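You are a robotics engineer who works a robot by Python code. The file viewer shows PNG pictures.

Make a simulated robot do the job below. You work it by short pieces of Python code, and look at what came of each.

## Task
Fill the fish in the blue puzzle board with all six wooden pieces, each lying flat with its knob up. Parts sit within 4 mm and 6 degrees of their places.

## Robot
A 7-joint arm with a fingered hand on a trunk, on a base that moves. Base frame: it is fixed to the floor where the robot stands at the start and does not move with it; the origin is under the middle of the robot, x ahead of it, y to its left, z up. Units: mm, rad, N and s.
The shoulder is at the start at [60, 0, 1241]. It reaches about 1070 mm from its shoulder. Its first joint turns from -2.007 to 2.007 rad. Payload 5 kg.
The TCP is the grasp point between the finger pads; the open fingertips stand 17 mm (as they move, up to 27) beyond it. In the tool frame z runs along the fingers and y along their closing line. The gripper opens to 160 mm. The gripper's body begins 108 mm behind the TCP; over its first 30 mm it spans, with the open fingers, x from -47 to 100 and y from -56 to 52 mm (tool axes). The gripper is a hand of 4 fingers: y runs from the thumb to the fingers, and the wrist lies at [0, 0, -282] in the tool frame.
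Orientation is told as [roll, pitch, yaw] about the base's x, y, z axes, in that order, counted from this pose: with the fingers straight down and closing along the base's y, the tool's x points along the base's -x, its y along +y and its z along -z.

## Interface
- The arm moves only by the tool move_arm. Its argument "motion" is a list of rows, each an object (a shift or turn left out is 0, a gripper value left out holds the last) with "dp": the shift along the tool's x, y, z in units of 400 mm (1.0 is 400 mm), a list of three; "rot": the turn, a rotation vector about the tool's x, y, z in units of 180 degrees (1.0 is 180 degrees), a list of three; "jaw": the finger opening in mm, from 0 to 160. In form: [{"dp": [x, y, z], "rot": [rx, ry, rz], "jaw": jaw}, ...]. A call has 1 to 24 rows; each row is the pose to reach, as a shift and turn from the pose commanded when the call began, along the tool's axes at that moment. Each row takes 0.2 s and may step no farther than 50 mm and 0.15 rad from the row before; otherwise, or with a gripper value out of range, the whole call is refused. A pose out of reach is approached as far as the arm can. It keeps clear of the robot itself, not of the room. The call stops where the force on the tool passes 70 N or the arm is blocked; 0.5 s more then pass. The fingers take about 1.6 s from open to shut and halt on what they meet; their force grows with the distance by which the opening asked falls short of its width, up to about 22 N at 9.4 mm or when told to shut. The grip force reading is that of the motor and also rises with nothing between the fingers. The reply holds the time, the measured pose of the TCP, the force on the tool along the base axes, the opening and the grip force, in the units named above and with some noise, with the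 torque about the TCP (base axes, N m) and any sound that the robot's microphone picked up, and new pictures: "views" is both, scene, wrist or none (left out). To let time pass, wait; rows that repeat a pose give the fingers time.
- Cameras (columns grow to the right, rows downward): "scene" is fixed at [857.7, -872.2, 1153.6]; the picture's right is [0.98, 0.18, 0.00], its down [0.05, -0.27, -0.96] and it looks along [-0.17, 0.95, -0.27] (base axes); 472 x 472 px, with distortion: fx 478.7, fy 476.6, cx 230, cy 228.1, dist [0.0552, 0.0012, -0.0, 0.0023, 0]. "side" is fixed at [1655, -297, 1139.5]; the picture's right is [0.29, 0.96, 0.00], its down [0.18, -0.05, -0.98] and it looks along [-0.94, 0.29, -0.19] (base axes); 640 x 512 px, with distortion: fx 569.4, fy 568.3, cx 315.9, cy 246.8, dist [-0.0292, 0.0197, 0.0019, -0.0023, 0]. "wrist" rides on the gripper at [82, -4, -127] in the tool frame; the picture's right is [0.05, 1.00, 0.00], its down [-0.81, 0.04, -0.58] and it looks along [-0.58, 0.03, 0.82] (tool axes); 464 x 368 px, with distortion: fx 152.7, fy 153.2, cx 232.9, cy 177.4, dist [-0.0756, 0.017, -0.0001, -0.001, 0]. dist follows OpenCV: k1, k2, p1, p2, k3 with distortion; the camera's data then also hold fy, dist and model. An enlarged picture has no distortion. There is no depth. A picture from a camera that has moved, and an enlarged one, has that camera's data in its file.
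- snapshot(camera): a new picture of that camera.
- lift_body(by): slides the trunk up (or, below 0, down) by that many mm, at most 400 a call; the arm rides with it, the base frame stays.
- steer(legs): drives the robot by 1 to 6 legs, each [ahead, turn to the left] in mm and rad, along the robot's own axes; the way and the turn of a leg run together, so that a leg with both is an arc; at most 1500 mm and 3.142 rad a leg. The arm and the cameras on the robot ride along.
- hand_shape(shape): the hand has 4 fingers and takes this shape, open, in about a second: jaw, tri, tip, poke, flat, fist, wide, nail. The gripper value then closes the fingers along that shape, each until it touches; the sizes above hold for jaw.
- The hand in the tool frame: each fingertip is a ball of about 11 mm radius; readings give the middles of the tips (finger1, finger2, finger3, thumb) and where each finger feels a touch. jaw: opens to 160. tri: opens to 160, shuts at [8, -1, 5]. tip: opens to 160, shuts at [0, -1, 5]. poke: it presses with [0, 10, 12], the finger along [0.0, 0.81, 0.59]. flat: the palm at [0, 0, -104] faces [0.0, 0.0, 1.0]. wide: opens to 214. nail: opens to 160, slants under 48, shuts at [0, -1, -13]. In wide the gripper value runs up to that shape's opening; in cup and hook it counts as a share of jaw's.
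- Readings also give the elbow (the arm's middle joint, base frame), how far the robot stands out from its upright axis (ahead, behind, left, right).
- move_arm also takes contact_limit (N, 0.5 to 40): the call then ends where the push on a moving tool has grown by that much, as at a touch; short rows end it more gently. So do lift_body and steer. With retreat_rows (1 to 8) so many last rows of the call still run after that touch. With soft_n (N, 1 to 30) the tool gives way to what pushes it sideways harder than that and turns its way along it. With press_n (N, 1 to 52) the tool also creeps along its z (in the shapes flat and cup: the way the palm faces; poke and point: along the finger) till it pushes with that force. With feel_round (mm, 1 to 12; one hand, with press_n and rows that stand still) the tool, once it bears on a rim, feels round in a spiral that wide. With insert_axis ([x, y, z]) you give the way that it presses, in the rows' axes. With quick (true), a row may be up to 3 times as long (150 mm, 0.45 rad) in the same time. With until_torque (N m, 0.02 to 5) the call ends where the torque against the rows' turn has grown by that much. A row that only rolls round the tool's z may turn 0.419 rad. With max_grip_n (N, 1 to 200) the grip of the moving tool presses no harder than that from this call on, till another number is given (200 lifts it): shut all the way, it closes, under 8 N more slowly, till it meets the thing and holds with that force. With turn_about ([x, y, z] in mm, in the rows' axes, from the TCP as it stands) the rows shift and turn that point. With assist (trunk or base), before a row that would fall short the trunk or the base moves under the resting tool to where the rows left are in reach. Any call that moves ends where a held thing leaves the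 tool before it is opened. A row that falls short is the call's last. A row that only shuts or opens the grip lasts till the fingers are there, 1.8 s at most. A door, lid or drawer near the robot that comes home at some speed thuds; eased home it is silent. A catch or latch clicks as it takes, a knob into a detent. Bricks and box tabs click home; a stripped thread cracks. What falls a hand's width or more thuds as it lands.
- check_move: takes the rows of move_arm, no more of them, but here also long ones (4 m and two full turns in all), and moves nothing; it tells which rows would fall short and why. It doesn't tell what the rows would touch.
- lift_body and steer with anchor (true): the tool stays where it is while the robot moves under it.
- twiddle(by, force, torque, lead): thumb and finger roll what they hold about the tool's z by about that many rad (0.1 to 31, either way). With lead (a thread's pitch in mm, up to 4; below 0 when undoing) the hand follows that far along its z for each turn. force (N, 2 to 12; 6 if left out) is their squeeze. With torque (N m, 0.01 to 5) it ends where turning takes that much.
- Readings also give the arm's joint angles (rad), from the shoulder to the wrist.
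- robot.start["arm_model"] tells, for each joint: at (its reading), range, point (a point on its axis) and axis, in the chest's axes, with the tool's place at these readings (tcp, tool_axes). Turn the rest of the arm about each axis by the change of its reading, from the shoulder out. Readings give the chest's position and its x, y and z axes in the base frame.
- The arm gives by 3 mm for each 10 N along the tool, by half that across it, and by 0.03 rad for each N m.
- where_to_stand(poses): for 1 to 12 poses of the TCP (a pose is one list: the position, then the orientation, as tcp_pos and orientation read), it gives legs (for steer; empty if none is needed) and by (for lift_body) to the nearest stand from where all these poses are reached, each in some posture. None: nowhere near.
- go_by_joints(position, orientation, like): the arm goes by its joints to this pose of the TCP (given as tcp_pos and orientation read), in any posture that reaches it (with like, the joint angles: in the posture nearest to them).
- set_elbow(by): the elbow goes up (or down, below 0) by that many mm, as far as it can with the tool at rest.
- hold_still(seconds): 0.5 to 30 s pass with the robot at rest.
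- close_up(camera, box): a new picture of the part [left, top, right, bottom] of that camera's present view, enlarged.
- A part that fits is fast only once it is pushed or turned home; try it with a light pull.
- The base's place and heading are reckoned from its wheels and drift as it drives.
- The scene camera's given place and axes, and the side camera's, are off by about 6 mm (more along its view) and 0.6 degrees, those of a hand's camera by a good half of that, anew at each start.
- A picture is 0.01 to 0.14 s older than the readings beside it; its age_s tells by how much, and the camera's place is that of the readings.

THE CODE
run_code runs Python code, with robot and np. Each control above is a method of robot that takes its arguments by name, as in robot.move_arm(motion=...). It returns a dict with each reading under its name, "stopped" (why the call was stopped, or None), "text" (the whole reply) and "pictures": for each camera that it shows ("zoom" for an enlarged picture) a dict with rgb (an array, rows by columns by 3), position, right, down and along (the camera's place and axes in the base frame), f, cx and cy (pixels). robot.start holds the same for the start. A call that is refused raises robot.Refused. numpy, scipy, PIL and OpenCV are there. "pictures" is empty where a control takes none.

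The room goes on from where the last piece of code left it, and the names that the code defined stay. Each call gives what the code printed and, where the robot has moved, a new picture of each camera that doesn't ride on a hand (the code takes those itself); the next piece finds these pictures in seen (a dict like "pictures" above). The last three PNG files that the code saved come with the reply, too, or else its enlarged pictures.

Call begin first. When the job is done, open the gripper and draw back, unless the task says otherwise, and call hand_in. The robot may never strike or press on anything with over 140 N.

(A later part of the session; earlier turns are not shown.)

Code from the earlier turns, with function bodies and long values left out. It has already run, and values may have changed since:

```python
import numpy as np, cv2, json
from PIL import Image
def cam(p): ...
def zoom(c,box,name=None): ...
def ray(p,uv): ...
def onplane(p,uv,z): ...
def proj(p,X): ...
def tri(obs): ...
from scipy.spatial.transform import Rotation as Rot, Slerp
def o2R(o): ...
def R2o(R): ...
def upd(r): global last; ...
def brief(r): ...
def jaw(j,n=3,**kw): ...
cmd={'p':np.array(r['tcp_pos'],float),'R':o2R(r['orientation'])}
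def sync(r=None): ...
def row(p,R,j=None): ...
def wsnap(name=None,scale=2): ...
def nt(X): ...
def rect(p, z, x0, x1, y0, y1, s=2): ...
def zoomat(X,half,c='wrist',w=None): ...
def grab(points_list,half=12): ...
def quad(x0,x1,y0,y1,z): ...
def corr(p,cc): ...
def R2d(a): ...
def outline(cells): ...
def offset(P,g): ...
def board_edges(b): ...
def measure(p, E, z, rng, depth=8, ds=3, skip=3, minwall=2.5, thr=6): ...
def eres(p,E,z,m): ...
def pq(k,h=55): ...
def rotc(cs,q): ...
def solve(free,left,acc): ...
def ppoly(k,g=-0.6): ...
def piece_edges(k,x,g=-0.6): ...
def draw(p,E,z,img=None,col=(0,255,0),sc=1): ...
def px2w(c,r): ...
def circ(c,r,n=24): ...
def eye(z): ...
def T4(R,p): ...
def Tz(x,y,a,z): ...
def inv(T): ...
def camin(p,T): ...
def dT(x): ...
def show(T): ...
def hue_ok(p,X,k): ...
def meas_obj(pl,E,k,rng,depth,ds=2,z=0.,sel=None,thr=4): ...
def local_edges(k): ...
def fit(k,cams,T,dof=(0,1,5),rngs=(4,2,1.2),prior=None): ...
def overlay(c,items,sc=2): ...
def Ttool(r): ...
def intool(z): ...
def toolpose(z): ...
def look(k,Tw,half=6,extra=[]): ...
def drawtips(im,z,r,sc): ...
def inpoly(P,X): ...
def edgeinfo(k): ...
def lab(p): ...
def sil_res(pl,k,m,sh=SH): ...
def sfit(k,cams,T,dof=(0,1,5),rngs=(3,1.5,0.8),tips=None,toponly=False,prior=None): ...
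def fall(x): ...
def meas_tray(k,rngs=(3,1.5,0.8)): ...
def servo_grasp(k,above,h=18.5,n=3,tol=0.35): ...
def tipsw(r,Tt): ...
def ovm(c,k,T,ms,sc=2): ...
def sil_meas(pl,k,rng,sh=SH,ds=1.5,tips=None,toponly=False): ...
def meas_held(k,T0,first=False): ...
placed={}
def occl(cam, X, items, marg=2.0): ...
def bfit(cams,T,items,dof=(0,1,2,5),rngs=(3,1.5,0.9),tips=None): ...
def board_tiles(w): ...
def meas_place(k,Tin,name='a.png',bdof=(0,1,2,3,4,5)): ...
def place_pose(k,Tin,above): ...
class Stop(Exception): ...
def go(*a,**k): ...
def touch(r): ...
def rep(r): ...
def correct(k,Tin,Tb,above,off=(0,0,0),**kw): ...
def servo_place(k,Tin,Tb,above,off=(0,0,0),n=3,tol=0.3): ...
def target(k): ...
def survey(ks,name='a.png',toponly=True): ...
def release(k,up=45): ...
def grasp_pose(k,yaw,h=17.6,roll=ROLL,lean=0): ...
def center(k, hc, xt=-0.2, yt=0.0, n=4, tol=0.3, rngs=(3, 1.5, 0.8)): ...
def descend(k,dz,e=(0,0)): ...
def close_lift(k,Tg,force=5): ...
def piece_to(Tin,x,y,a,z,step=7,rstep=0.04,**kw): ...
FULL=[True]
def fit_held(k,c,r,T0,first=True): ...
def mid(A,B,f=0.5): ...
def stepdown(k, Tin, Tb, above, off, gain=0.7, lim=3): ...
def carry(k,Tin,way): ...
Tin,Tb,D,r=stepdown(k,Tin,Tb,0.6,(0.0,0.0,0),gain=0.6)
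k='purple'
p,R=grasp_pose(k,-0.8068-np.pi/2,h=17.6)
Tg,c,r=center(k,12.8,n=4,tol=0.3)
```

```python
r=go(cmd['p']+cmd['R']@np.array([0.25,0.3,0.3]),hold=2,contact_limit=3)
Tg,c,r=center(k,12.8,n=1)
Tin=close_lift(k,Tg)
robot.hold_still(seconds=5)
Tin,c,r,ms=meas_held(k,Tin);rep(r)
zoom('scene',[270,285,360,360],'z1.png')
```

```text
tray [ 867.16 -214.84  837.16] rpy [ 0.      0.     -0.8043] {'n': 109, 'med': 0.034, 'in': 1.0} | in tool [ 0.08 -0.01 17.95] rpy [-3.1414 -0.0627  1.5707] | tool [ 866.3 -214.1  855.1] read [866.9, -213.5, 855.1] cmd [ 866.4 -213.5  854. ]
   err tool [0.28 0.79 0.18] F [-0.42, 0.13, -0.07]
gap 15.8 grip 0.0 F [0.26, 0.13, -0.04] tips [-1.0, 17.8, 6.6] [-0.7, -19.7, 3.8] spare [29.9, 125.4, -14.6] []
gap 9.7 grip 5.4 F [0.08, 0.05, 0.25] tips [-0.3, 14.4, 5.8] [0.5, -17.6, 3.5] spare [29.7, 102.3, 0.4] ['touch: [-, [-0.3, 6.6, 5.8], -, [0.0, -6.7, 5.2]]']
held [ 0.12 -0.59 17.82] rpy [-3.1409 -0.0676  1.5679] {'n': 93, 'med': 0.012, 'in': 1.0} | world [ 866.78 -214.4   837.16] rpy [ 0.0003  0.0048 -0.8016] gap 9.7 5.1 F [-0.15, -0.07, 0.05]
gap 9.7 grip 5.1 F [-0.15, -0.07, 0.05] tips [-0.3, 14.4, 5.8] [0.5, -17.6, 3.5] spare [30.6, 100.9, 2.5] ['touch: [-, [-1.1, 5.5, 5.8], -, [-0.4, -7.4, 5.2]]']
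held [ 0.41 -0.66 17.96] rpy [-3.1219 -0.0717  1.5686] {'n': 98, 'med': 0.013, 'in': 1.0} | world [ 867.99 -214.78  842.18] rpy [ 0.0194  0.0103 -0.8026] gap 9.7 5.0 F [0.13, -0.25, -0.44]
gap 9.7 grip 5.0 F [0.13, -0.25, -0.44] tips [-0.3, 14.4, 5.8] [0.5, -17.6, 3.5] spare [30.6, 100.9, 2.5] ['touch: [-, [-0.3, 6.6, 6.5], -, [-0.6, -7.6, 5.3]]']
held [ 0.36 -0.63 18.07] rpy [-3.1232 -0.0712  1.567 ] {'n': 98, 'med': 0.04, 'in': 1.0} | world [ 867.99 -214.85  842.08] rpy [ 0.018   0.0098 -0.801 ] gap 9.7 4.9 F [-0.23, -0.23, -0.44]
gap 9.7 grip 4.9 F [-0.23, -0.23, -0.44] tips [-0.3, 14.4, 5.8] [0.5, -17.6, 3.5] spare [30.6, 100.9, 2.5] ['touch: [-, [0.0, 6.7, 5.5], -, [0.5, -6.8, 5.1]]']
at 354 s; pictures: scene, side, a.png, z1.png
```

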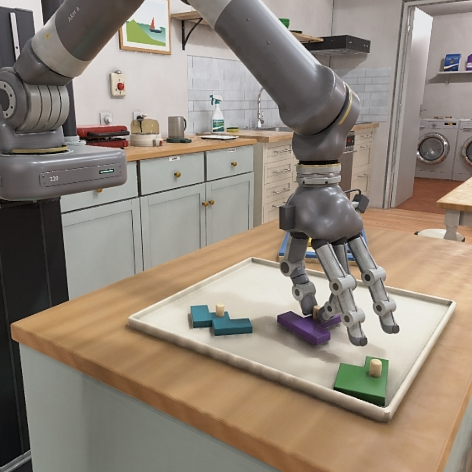

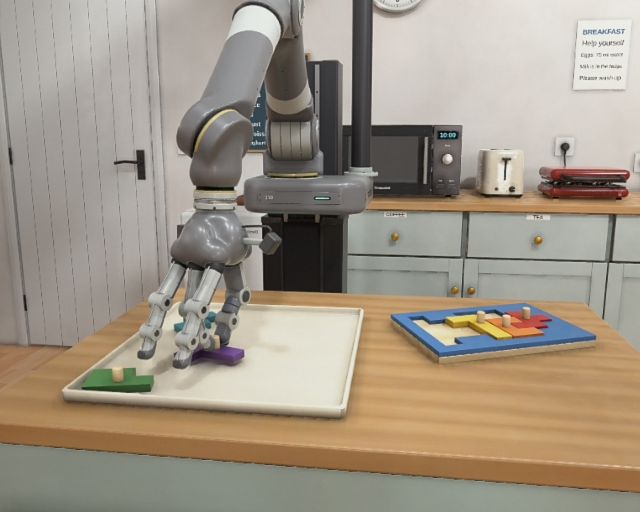

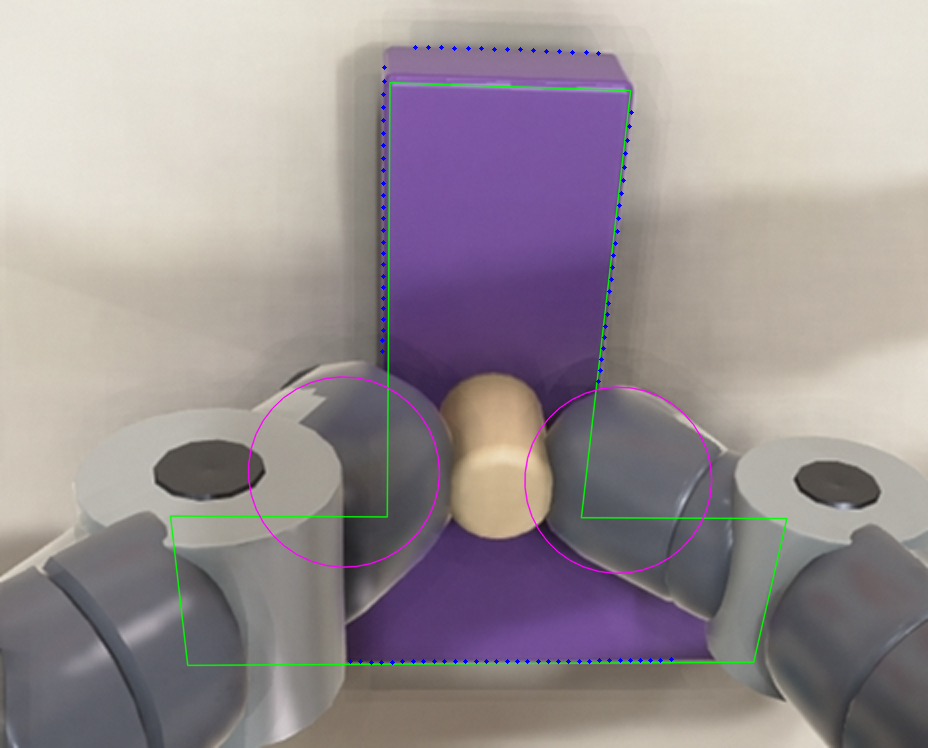

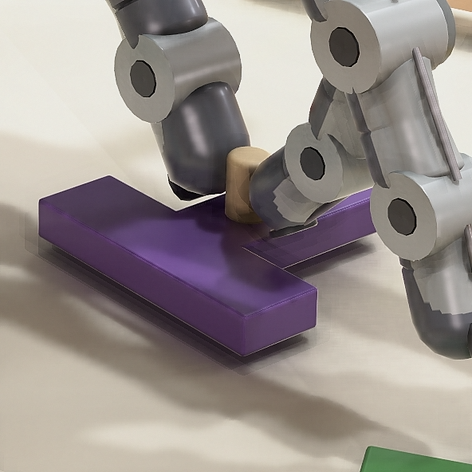

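```python
Tin=carry(k,Tin,[(872,-205,-0.8,856),(885,-130,-0.45,856),(895,-50,-0.1,856),(903,30,-0.04,861),(908,100,-0.04,861)])
FULL[0]=True
p,R=place_pose(k,Tin,17)
r=go(p+[0,-2,0],R,step=6,rstep=0.03,hold=2)
Tin,Tb,D,r=meas_place(k,Tin);rep(r)
zoom('scene',[280,200,380,275],'z1.png')
```

```text
held [ 0.38 -0.61 18.07] rpy [-3.1232 -0.0712  1.5664] {'n': 95, 'med': 0.038, 'in': 1.0} | world [ 872.02 -205.92  856.17] rpy [ 0.0025  0.0016 -0.7991] gap 9.7 4.9 F [-0.12, -0.18, -0.38]
      ['touch: [-, [0.5, 6.8, 6.7], -, [-0.4, -6.8, 5.4]]']
held [ 0.43 -0.61 18.07] rpy [-3.1232 -0.0712  1.5663] {'n': 95, 'med': 0.045, 'in': 1.0} | world [ 885.9  -129.36  856.44] rpy [ 0.0009 -0.0021 -0.4491] gap 9.7 4.8 F [0.16, -0.1, -0.34]
      ['touch: [-, [0.4, 6.0, 6.1], -, [-0.3, -7.0, 4.9]]']
held [ 0.48 -0.59 18.07] rpy [-3.1232 -0.0712  1.5662] {'n': 90, 'med': 0.048, 'in': 1.0} | world [894.79 -49.42 856.23] rpy [-0.0024 -0.0025 -0.1038] gap 9.7 5.4 F [0.21, -0.47, -0.13]
      ['touch: [-, [-0.5, 6.0, 5.4], -, [-0.4, -7.4, 5.5]]']
held [ 0.47 -0.61 18.07] rpy [-3.1232 -0.0712  1.5664] {'n': 95, 'med': 0.054, 'in': 1.0} | world [902.53  31.84 860.75] rpy [-0.001   0.0025 -0.0456] gap 9.7 5.7 F [0.24, 0.1, -0.26]
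      ['touch: [-, [0.2, 5.4, 5.3], -, [-0.2, -7.3, 4.8]]']
held [ 0.41 -0.51 18.07] rpy [-3.1231 -0.0712  1.5652] {'n': 93, 'med': 0.043, 'in': 0.94} | world [908.45 100.17 862.44] rpy [ 0.0003  0.0021 -0.0437] gap 9.7 4.6 F [-0.1, -0.33, -0.61]
      ['touch: [-, [0.4, 5.8, 5.1], -, [-0.6, -6.5, 4.6]]']
held [ 0.41 -0.13 18.25] rpy [-3.1172 -0.0937  1.5646] {'n': 96, 'med': 0.036, 'in': 1.0} | world [911.16 153.25 859.65] rpy [ 0.0035  0.0226 -0.0443] gap 8.8 5.5 F [0.14, 0.0, -0.05]
board [884.48 225.83 838.14] rpy [-0.0017 -0.0294 -0.0398] {'n': 347, 'med': 0.081, 'in': 0.83} 
  piece minus target (board axes): [ 2.16 -1.5  15.51] rpy [ 0.005   0.052  -0.0044]
gap 8.8 grip 5.5 F [0.14, 0.0, -0.05] tips [0.1, 14.6, 7.0] [-0.6, -16.2, 4.1] spare [30.6, 99.7, 1.4] ['touch: [-, [1.1, 6.8, 5.7], -, [-0.7, -5.8, 5.2]]']
at 371 s; pictures: scene, side, a.png, z1.png
```

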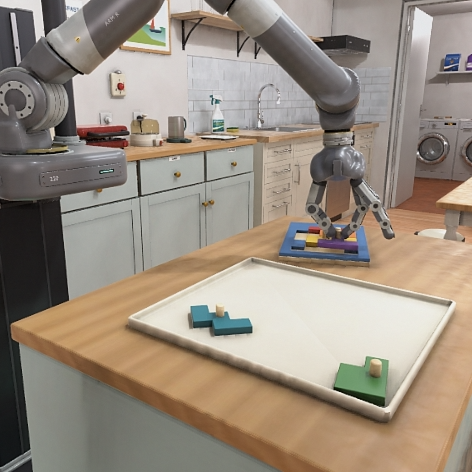

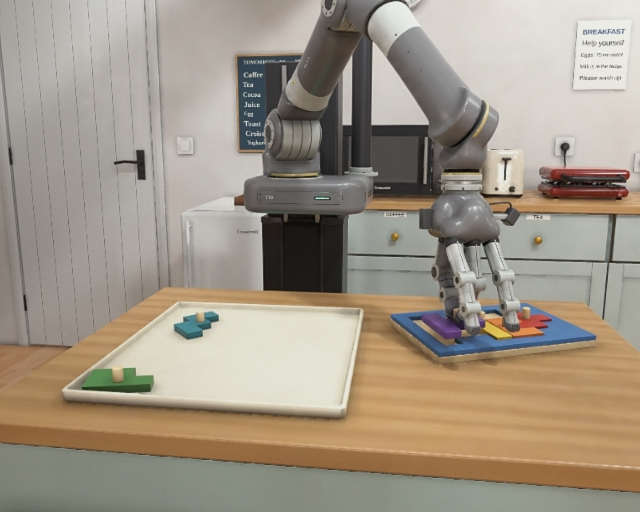

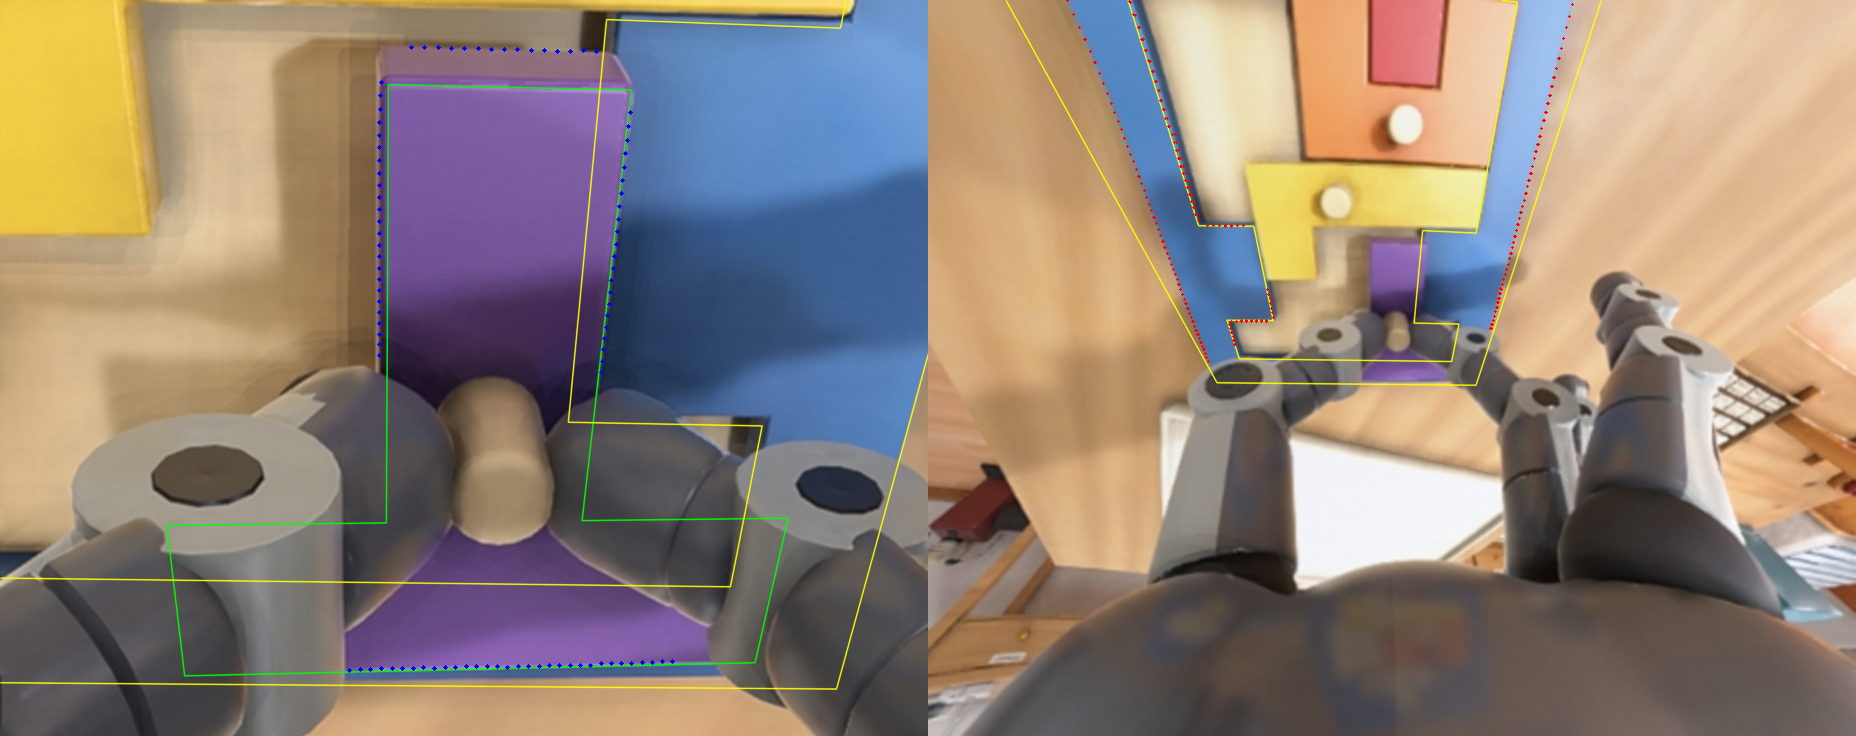

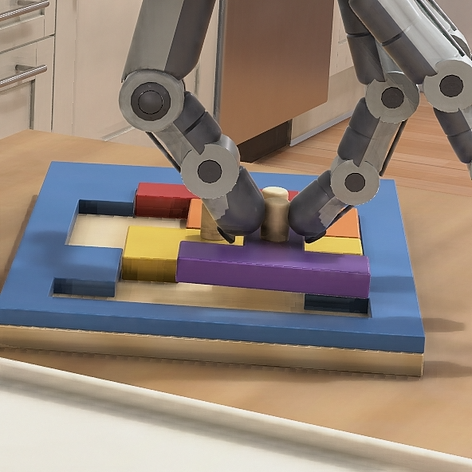

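```python
_mp=meas_place
def meas_place(k,Tin,name='a.png',bdof=(0,1,2,5)): return _mp(k,Tin,name,bdof)
def cross(kk,Tb,r,toponly=True):
    w=wsnap();Tt=toolpose(w);T0=Tb@placed[kk]
    X=(Tt@T0@np.c_[ppoly(kk),np.zeros(len(ppoly(kk))),np.ones(len(ppoly(kk)))].T).T[:,:3]
    c=intool(zoomat(X,6,w=w));lab(c)
    T,info,ms=sfit(kk,[c],T0,dof=(0,1,5),rngs=(2,1.2,0.7),tips=tipsw(r,np.eye(4)),toponly=toponly)
    rel=inv(Tb)@T
    print('  cross',kk,'off',np.round(rel[:2,3]-target(kk)[:2,3],2),round(Rot.from_matrix(rel[:3,:3]@target(kk)[:3,:3].T).as_rotvec()[2],4),'was',np.round(placed[kk][:2,3]-target(kk)[:2,3],2),info)
Tin,Tb,D,r=meas_place(k,Tin)
cross('yellow',Tb,r,False)
```

```text
held [ 0.41 -0.1  18.33] rpy [-3.121  -0.0959  1.5652] {'n': 96, 'med': 0.042, 'in': 1.0} | world [911.2  153.14 859.66] rpy [-0.0003  0.0248 -0.0449] gap 8.8 5.4 F [-0.1, -0.04, -0.54]
board [886.02 225.96 837.64] rpy [ 0.      0.     -0.0413] {'n': 300, 'med': 0.105, 'in': 0.88} 
  piece minus target (board axes): [ 0.16 -1.72 17.02] rpy [-0.0003  0.0248 -0.0037]
  cross yellow off [ 0.04 -0.24] 0.0111 was [-0.01 -0.35] {'n': 201, 'med': 0.092, 'in': 0.98}
at 372 s; pictures: scene, side, a.png
```

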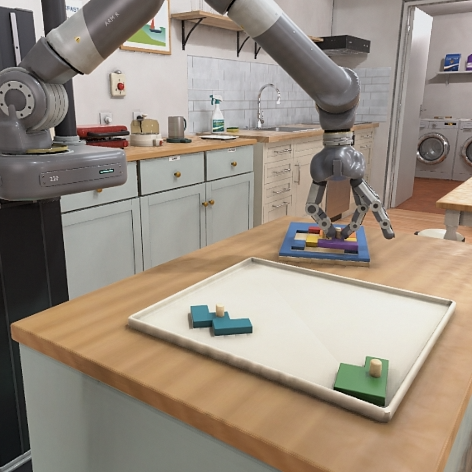

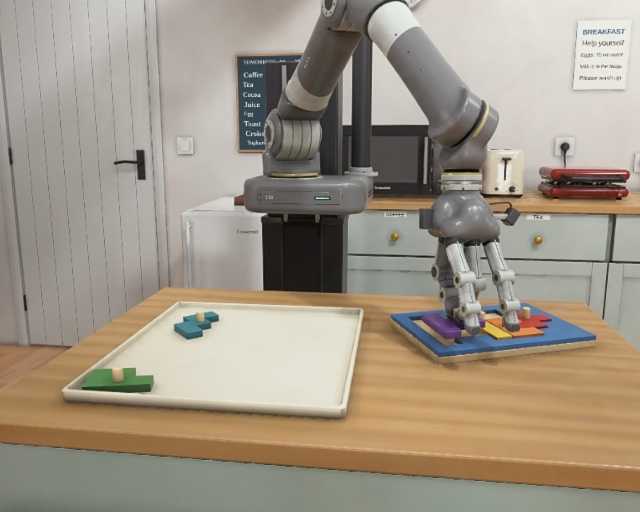

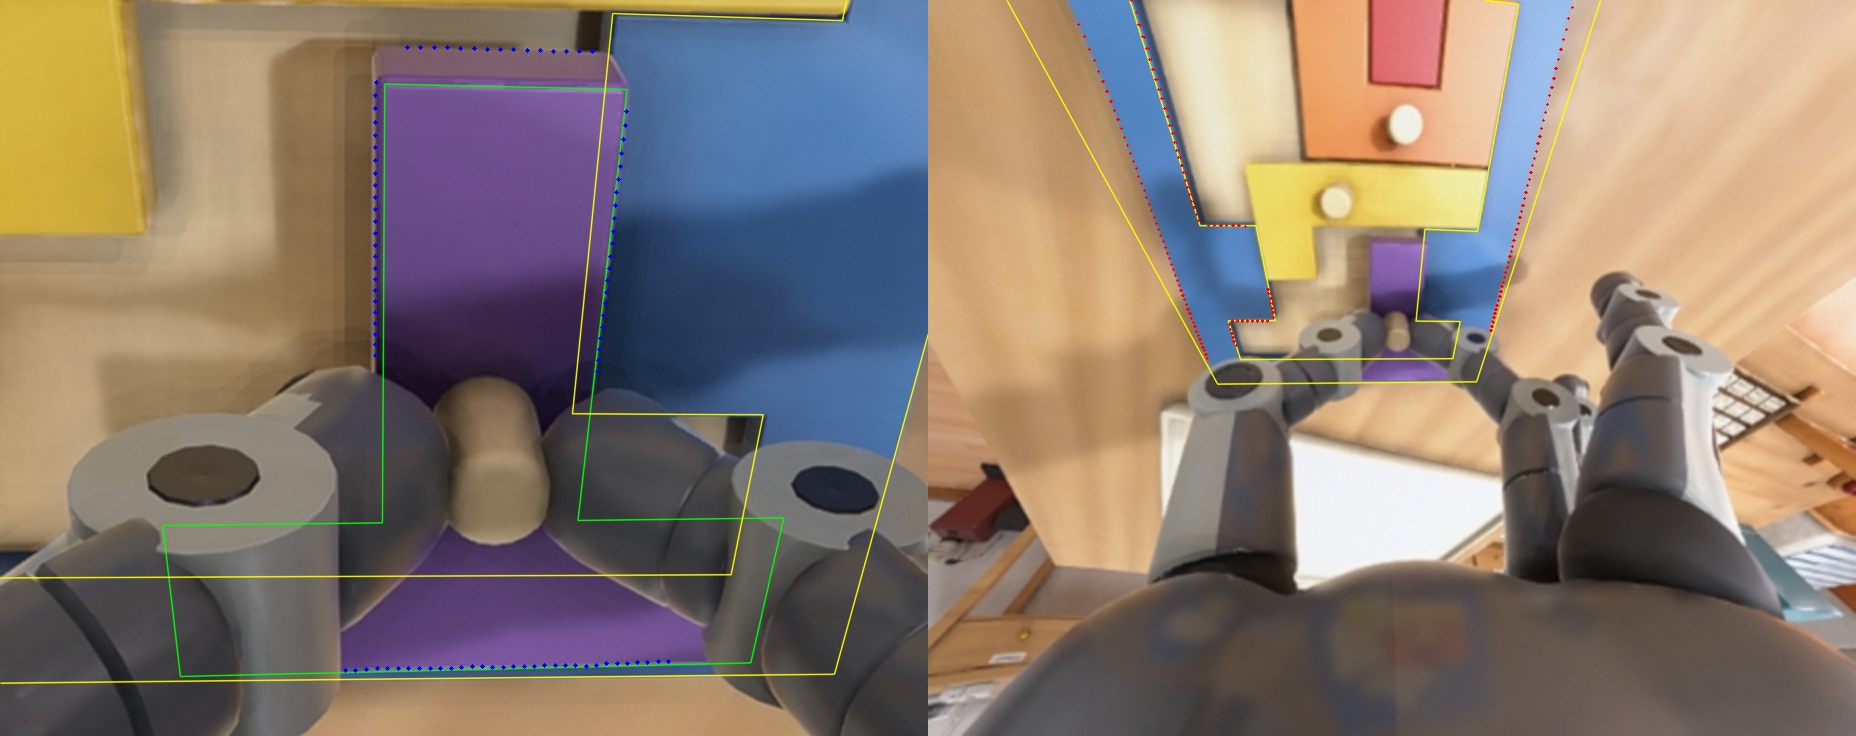

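```python
FULL[0]=False
Tin,Tb,D,r=stepdown(k,Tin,Tb,14,(-1.5,-1.0,0),gain=0.95)
Tin,Tb,D,r=stepdown(k,Tin,Tb,10,(-1.5,-0.6,0),gain=0.6)
Tin,Tb,D,r=stepdown(k,Tin,Tb,8.6,(-1.5,-0.1,0),gain=0.6)
```

```text
held [ 0.41 -0.07 18.34] rpy [-3.1209 -0.0959  1.5642] {'n': 93, 'med': 0.044, 'in': 1.0} | world [911.18 154.   857.3 ] rpy [ 0.0053  0.0053 -0.0365] gap 8.8 5.4 F [0.24, 0.0, -0.33]
board [886.42 226.68 838.08] rpy [ 0.      0.     -0.0398] {'n': 373, 'med': 0.102, 'in': 0.8} 
  piece minus target (board axes): [-0.37 -1.64 14.22] rpy [0.0053 0.0053 0.0033]
    ['touch: [-, [-0.7, 7.0, 6.5], -, [0.0, -7.2, 5.7]]']
held [ 0.45 -0.13 18.33] rpy [-3.1212 -0.096   1.5666] {'n': 90, 'med': 0.062, 'in': 1.0} | world [909.33 154.36 853.93] rpy [ 0.0013 -0.0007 -0.0378] gap 8.8 5.3 F [-0.02, -0.1, -0.15]
board [886.11 226.12 839.02] rpy [ 0.      0.     -0.0369] {'n': 333, 'med': 0.11, 'in': 0.85} 
  piece minus target (board axes): [-2.16 -0.85  9.91] rpy [ 0.0013 -0.0007 -0.001 ]
    ['touch: [-, [0.4, 7.1, 5.9], -, [0.6, -6.0, 5.0]]']
held [ 0.42 -0.14 18.33] rpy [-3.1212 -0.096   1.5668] {'n': 91, 'med': 0.05, 'in': 1.0} | world [909.22 154.78 851.05] rpy [ 0.0012 -0.0012 -0.0401] gap 8.8 4.9 F [0.09, -0.13, -0.38]
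board [885.9  226.21 837.78] rpy [-0.    0.   -0.04] {'n': 330, 'med': 0.1, 'in': 0.88} 
  piece minus target (board axes): [-1.85 -0.44  8.27] rpy [ 0.0012 -0.0012 -0.0001]
    ['touch: [-, [-0.3, 6.6, 5.7], -, [-0.3, -6.4, 5.5]]']
at 377 s; pictures: scene, side, a.png
```

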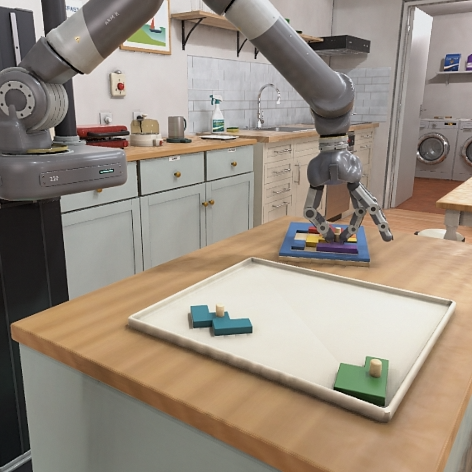

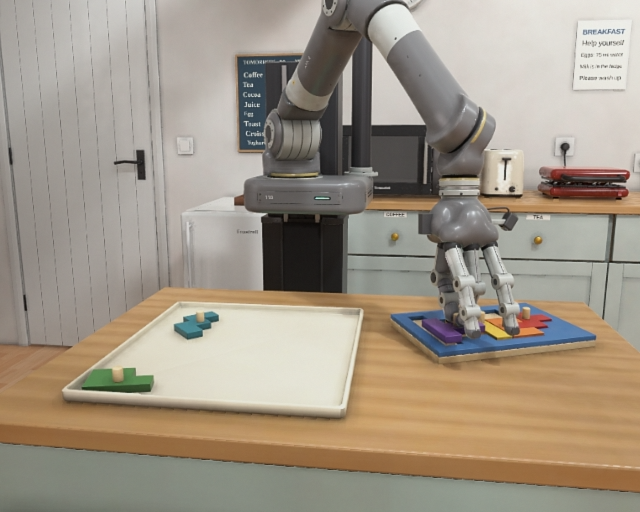

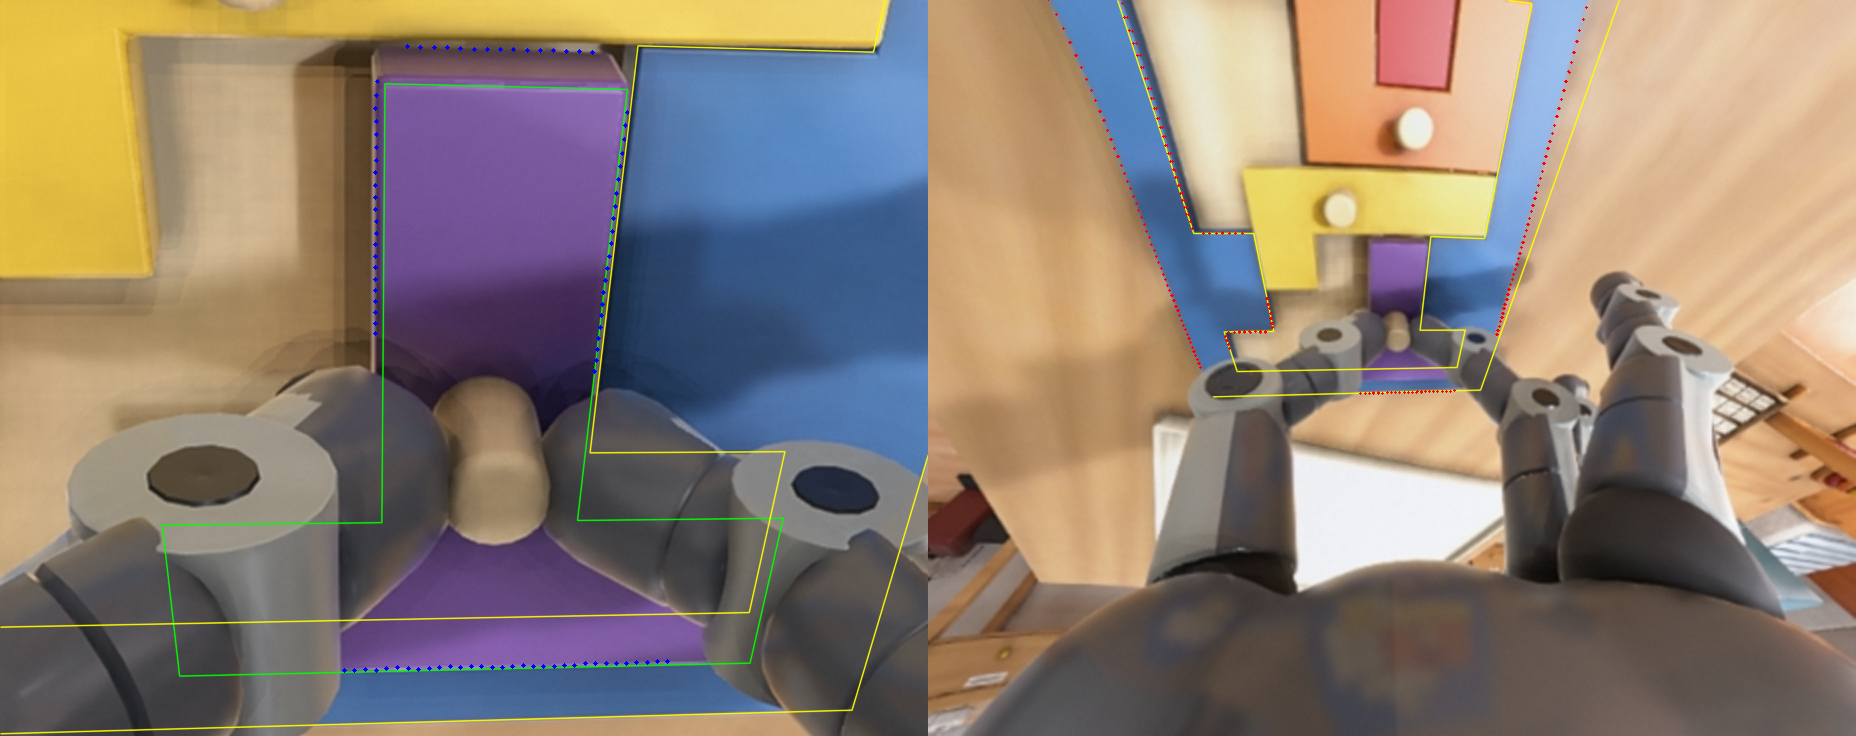

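```python
Tin,Tb,D,r=stepdown(k,Tin,Tb,4.5,(-1.3,0.0,0),gain=0.6)
if abs(np.array(r['mean force'])).max()<1.3:
    Tin,Tb,D,r=stepdown(k,Tin,Tb,1.2,(0.4,-0.1,0),gain=0.8)
zoom('scene',[285,210,375,275],'z1.png')
```

```text
held [ 0.21 -0.58 18.29] rpy [-3.1215 -0.0961  1.5704] {'n': 91, 'med': 0.056, 'in': 0.81} | world [908.37 155.65 848.15] rpy [ 0.0007  0.0011 -0.0433] gap 9.8 4.9 F [-0.25, -0.06, -0.55]
board [884.3  226.86 838.65] rpy [ 0.      0.     -0.0389] {'n': 379, 'med': 0.103, 'in': 0.8} 
  piece minus target (board axes): [-1.18 -0.22  4.5 ] rpy [ 0.0007  0.0011 -0.0044]
    ['touch: [-, [0.1, 5.8, 6.4], -, [0.3, -6.7, 4.8]]']
held [ 0.36 -0.48 18.3 ] rpy [-3.121  -0.0959  1.5648] {'n': 92, 'med': 0.04, 'in': 0.84} | world [911.41 154.1  844.89] rpy [ 0.0009 -0.0023 -0.0372] gap 9.8 5.0 F [0.05, -0.14, -0.23]
board [885.93 225.56 837.47] rpy [ 0.      0.     -0.0393] {'n': 330, 'med': 0.098, 'in': 0.87} 
  piece minus target (board axes): [ 0.27 -0.4   2.42] rpy [ 0.0009 -0.0023  0.0022]
    ['touch: [-, [0.0, 5.8, 6.5], -, [0.2, -6.8, 5.2]]']
at 381 s; pictures: scene, side, a.png, z1.png
```

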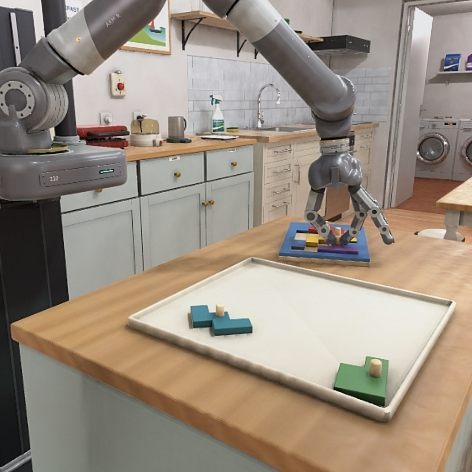

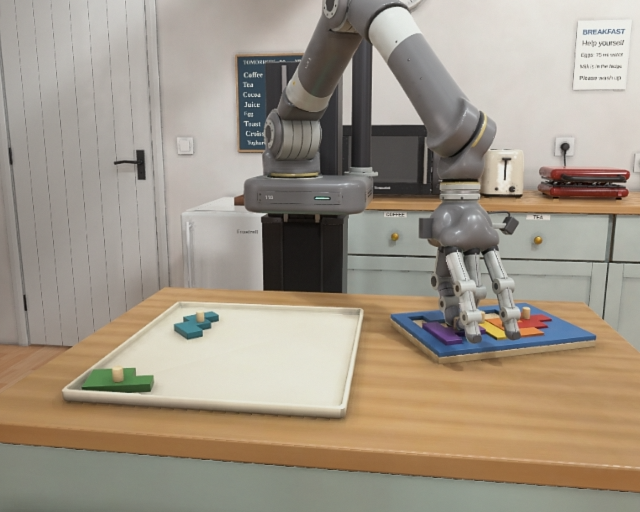

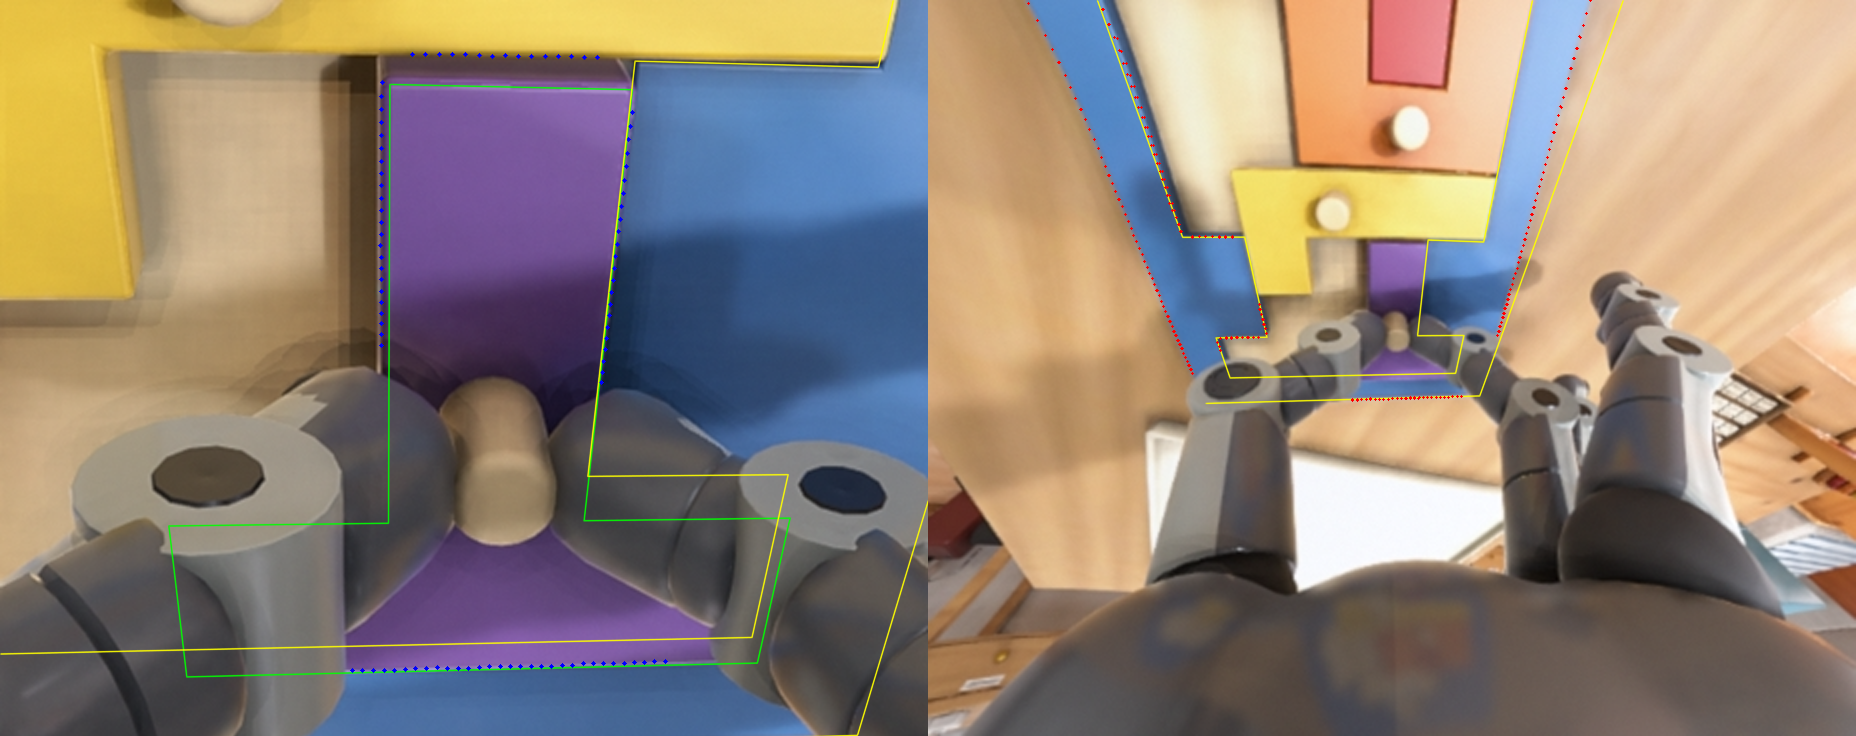

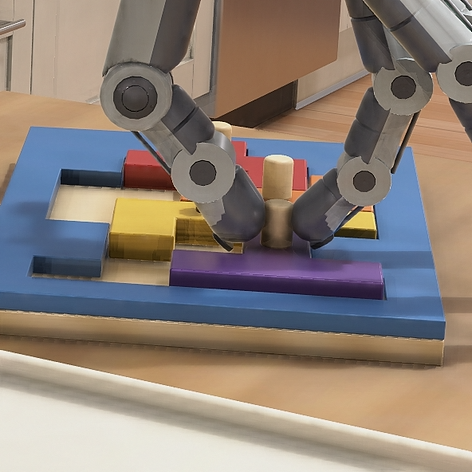

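```python
Tin,Tb,D,r=stepdown(k,Tin,Tb,0.6,(0.5,-0.2,0),gain=0.6)
release(k)
r=go([925,200,920],[0,0,-0.04],j=120,hold=1)
survey(['orange','red','yellow','purple'],name='b.png')
w=wsnap('w.png')
```

```text
held [ 0.12 -0.47 18.3 ] rpy [-3.1209 -0.0959  1.5638] {'n': 76, 'med': 0.011, 'in': 1.0} | world [910.92 154.24 843.56] rpy [ 0.0021 -0.0007 -0.0369] gap 9.8 4.8 F [0.56, 0.14, 0.06]
board [884.88 225.32 839.31] rpy [ 0.      0.     -0.0387] {'n': 325, 'med': 0.092, 'in': 0.84} 
  piece minus target (board axes): [ 0.78 -0.02 -0.75] rpy [ 0.0021 -0.0007  0.0018]
    ['touch: [-, [0.5, 6.8, 5.8], -, [0.5, -6.2, 4.7]]']
gap 23.6 grip 0.0 F [-0.05, -0.05, -0.11] tips [0.0, 22.1, 5.7] [0.8, -25.4, 3.7] spare [30.2, 124.0, -13.9] []
board [884.97 226.22 837.9 ] rpy [-0.0015  0.0033 -0.0397] {'n': 326, 'med': 0.025, 'in': 0.87}
  orange off [0.01 0.94] yaw -0.0073 {'n': 86, 'med': 0.009, 'in': 1.0}
  red off [0.13 0.36] yaw -0.005 {'n': 109, 'med': 0.035, 'in': 1.0}
  yellow off [-0.13 -0.15] yaw 0.0112 {'n': 192, 'med': 0.096, 'in': 1.0}
  purple off [0.44 0.44] yaw -0.0038 {'n': 107, 'med': 0.092, 'in': 0.86}
at 391 s; pictures: scene, side, a.png, w.png
```

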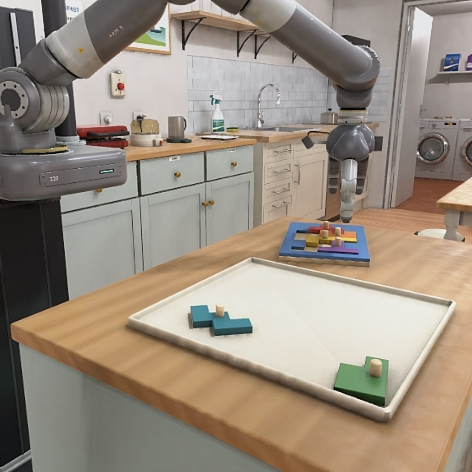

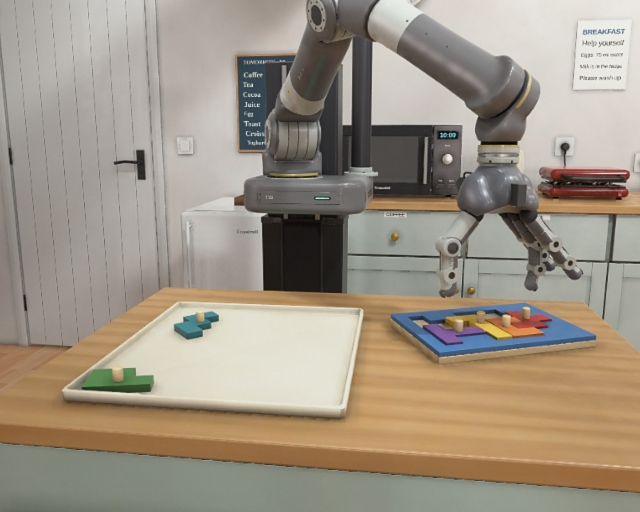

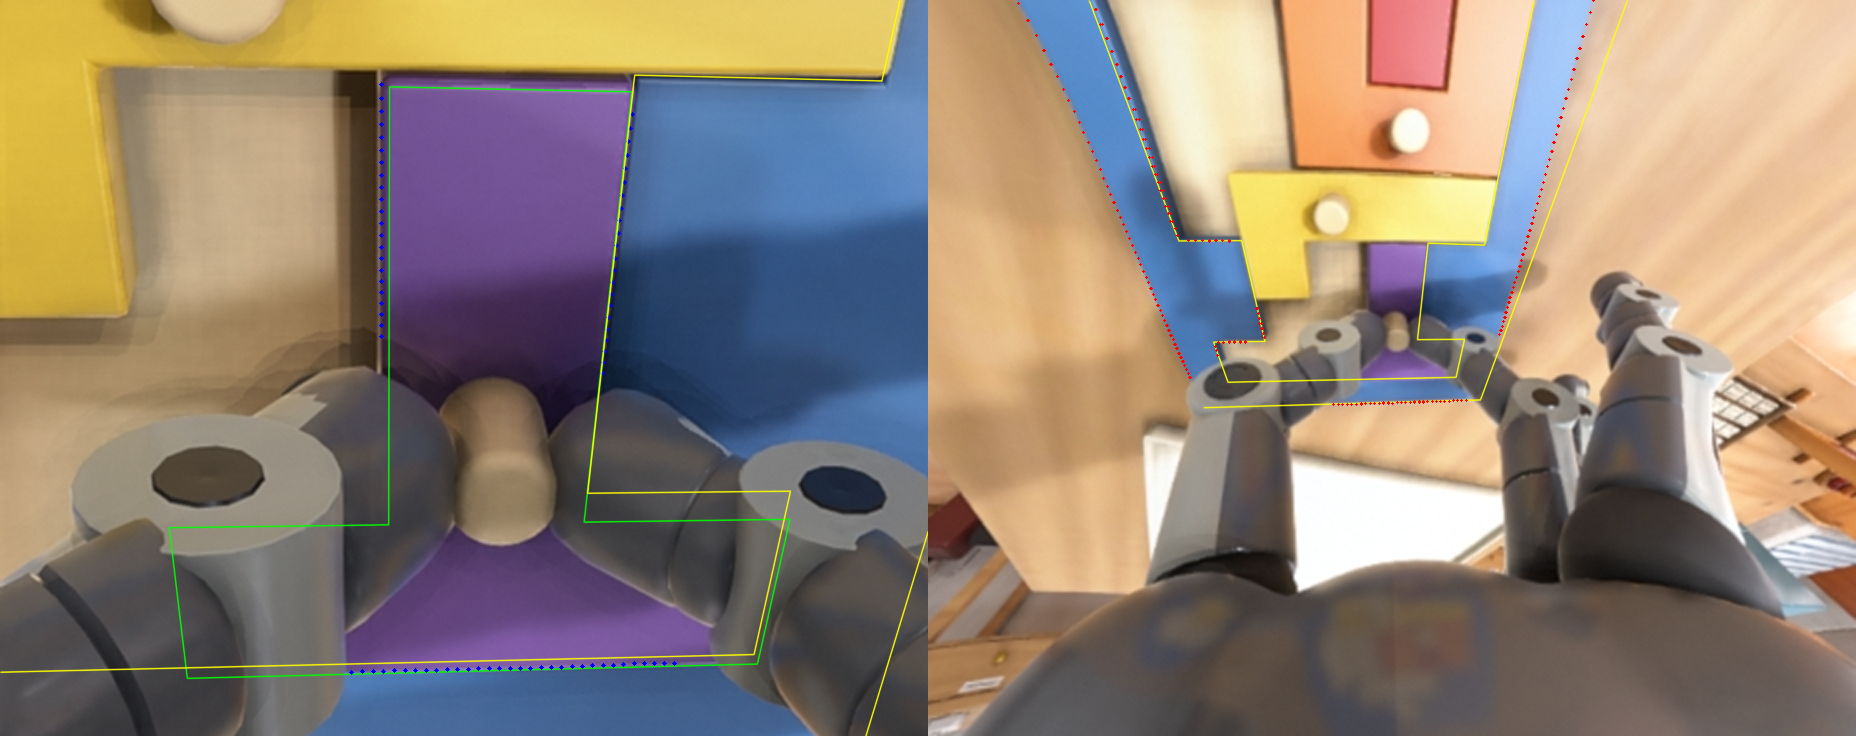

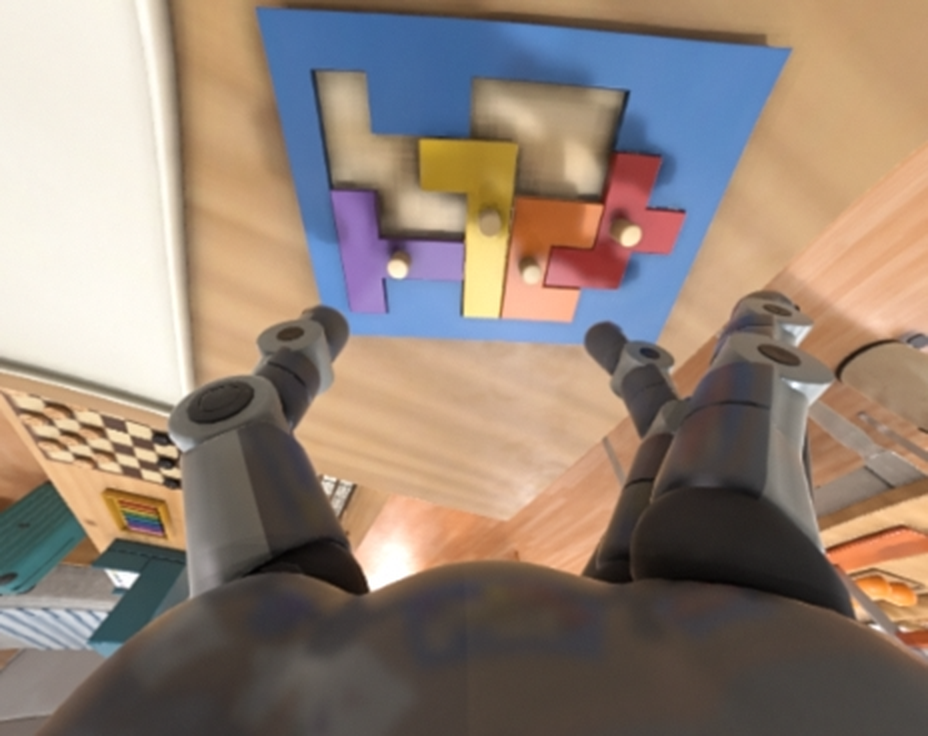

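```python
k='teal';FULL[0]=True
p,R=grasp_pose(k,0.329-np.pi,h=17.6)
r=go([830,0,920],[0,0,-1.4],j=40)
r=go([p[0],p[1],915],R,j=26);r=go(p+[0,0,24],R,j=26,step=12,hold=2)
Tg,c,r=center(k,12.6+9,n=2,tol=0.6)
descend(k,8.0)
Tg,c,r=center(k,13.2,n=4,tol=0.3)
zoom('scene',[175,275,275,355],'z1.png')
Image.fromarray(drawtips(overlay(intool(c),[(k,Tg,(0,255,0))]),c,r,2)).save('a.png')
```

```text
tray [ 723.74 -219.49  836.72] rpy [0.     0.     0.3285] {'n': 131, 'med': 0.042, 'in': 1.0} | in tool [ 0.4  -2.04 41.17] rpy [-3.0825  0.0041 -0.0033] | tool [ 723.4 -219.2  877.9] read [722.8, -221.8, 877.8] cmd [ 723.8 -220.7  878.9]
   err tool [ 0.52 -0.76 14.6 ] F [0.48, 0.35, -0.32]
tray [ 724.19 -220.85  838.3 ] rpy [0.     0.     0.3314] {'n': 125, 'med': 0.045, 'in': 0.98} | in tool [-0.24 -1.58 27.36] rpy [-3.0829  0.0038 -0.0036] | tool [ 724.5 -220.7  865.7] read [724.0, -221.0, 864.8] cmd [ 724.2 -220.6  864.3]
   err tool [-0.12 -0.32  0.8 ] F [-0.11, 0.05, -0.01]
gap 20.2 grip 0.1 F [-0.04, 0.14, 0.08] tips [0.3, 22.0, 5.9] [0.0, -24.0, 5.4] spare [30.0, 125.5, -14.8] []
tray [ 722.8  -221.    837.83] rpy [0.     0.     0.3292] {'n': 110, 'med': 0.042, 'in': 0.97} | in tool [-0.77 -1.23 19.7 ] rpy [-3.0814  0.003  -0.0027] | tool [ 723.6 -220.8  857.6] read [723.8, -221.6, 856.5] cmd [ 724.2 -220.6  856.3]
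   err tool [-0.61 -0.43  1.52] F [0.1, -0.28, 0.18]
tray [ 723.43 -220.95  835.77] rpy [0.     0.     0.3284] {'n': 111, 'med': 0.038, 'in': 1.0} | in tool [-0.06 -1.12 18.5 ] rpy [-3.0804  0.0022 -0.0028] | tool [ 723.5 -220.9  854.3] read [723.3, -222.0, 856.0] cmd [ 723.6 -220.5  854.7]
   err tool [ 0.11 -0.32  0.32] F [-0.12, 0.36, -0.12]
at 406 s; pictures: scene, side, z1.png, a.png
```

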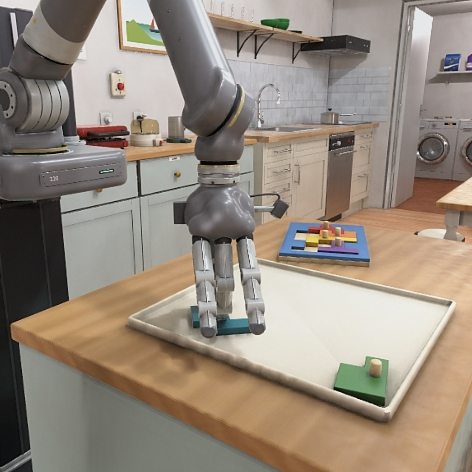

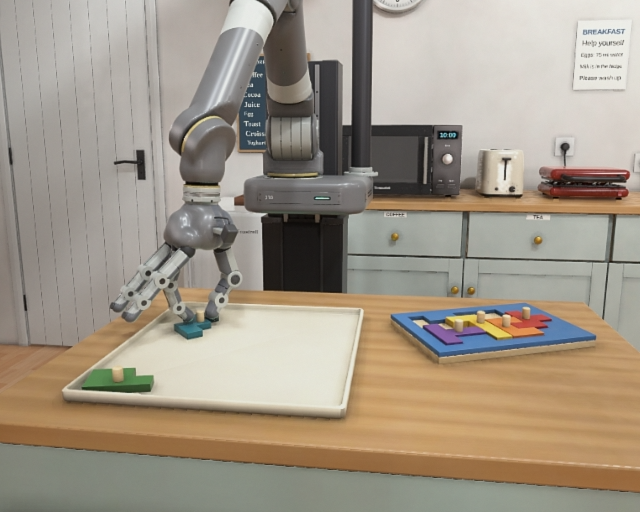

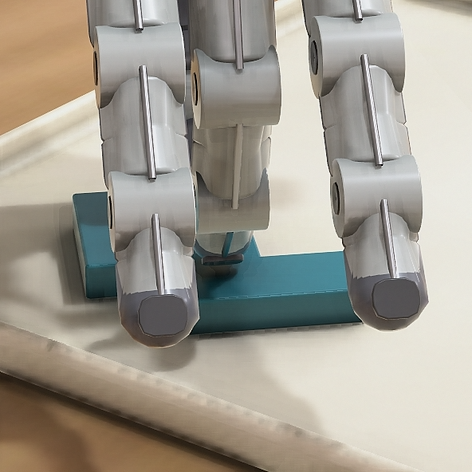

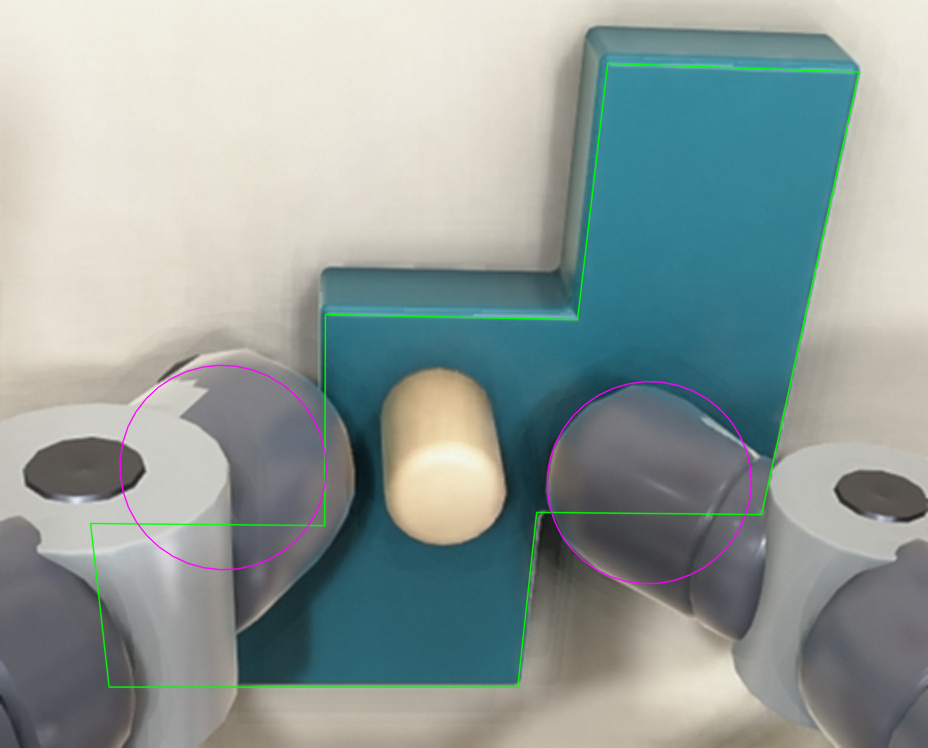

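```python
Tin=close_lift(k,Tg)
zoom('side',[165,295,235,350],'z1.png')
```

```text
gap 15.9 grip 0.0 F [0.08, -0.13, -0.14] tips [-0.4, 18.9, 6.0] [0.5, -21.6, 4.1] spare [29.5, 124.7, -15.2] []
gap 9.5 grip 5.2 F [-0.04, 0.13, 0.03] tips [-0.6, 14.9, 6.4] [0.1, -16.4, 3.4] spare [29.7, 107.2, -0.9] ['touch: [-, [0.4, 7.4, 5.3], -, [0.7, -5.8, 6.3]]']
held [ 0.07 -0.14 17.56] rpy [-3.0659  0.0176  0.0048] {'n': 111, 'med': 0.028, 'in': 0.96} | world [ 723.84 -221.77  836.77] rpy [ 0.0144 -0.0159  0.3218] gap 9.5 4.5 F [0.38, 0.38, 0.25]
gap 9.5 grip 4.5 F [0.38, 0.38, 0.25] tips [-0.6, 14.9, 6.4] [0.1, -16.4, 3.4] spare [29.9, 106.4, 0.8] ['touch: [-, [0.7, 7.9, 5.1], -, [0.1, -5.6, 4.9]]']
held [ 0.11 -0.13 17.61] rpy [-3.0587  0.0213  0.0055] {'n': 96, 'med': 0.021, 'in': 0.98} | world [ 723.55 -222.78  842.64] rpy [ 0.0227 -0.018   0.3224] gap 9.5 5.1 F [-0.21, -0.25, -0.54]
gap 9.5 grip 5.1 F [-0.21, -0.25, -0.54] tips [-0.6, 14.9, 6.4] [0.1, -16.4, 3.4] spare [29.9, 106.4, 0.8] ['touch: [-, [-0.3, 7.8, 5.1], -, [-0.1, -5.6, 4.8]]']
at 411 s; pictures: scene, side, a.png, z1.png
```

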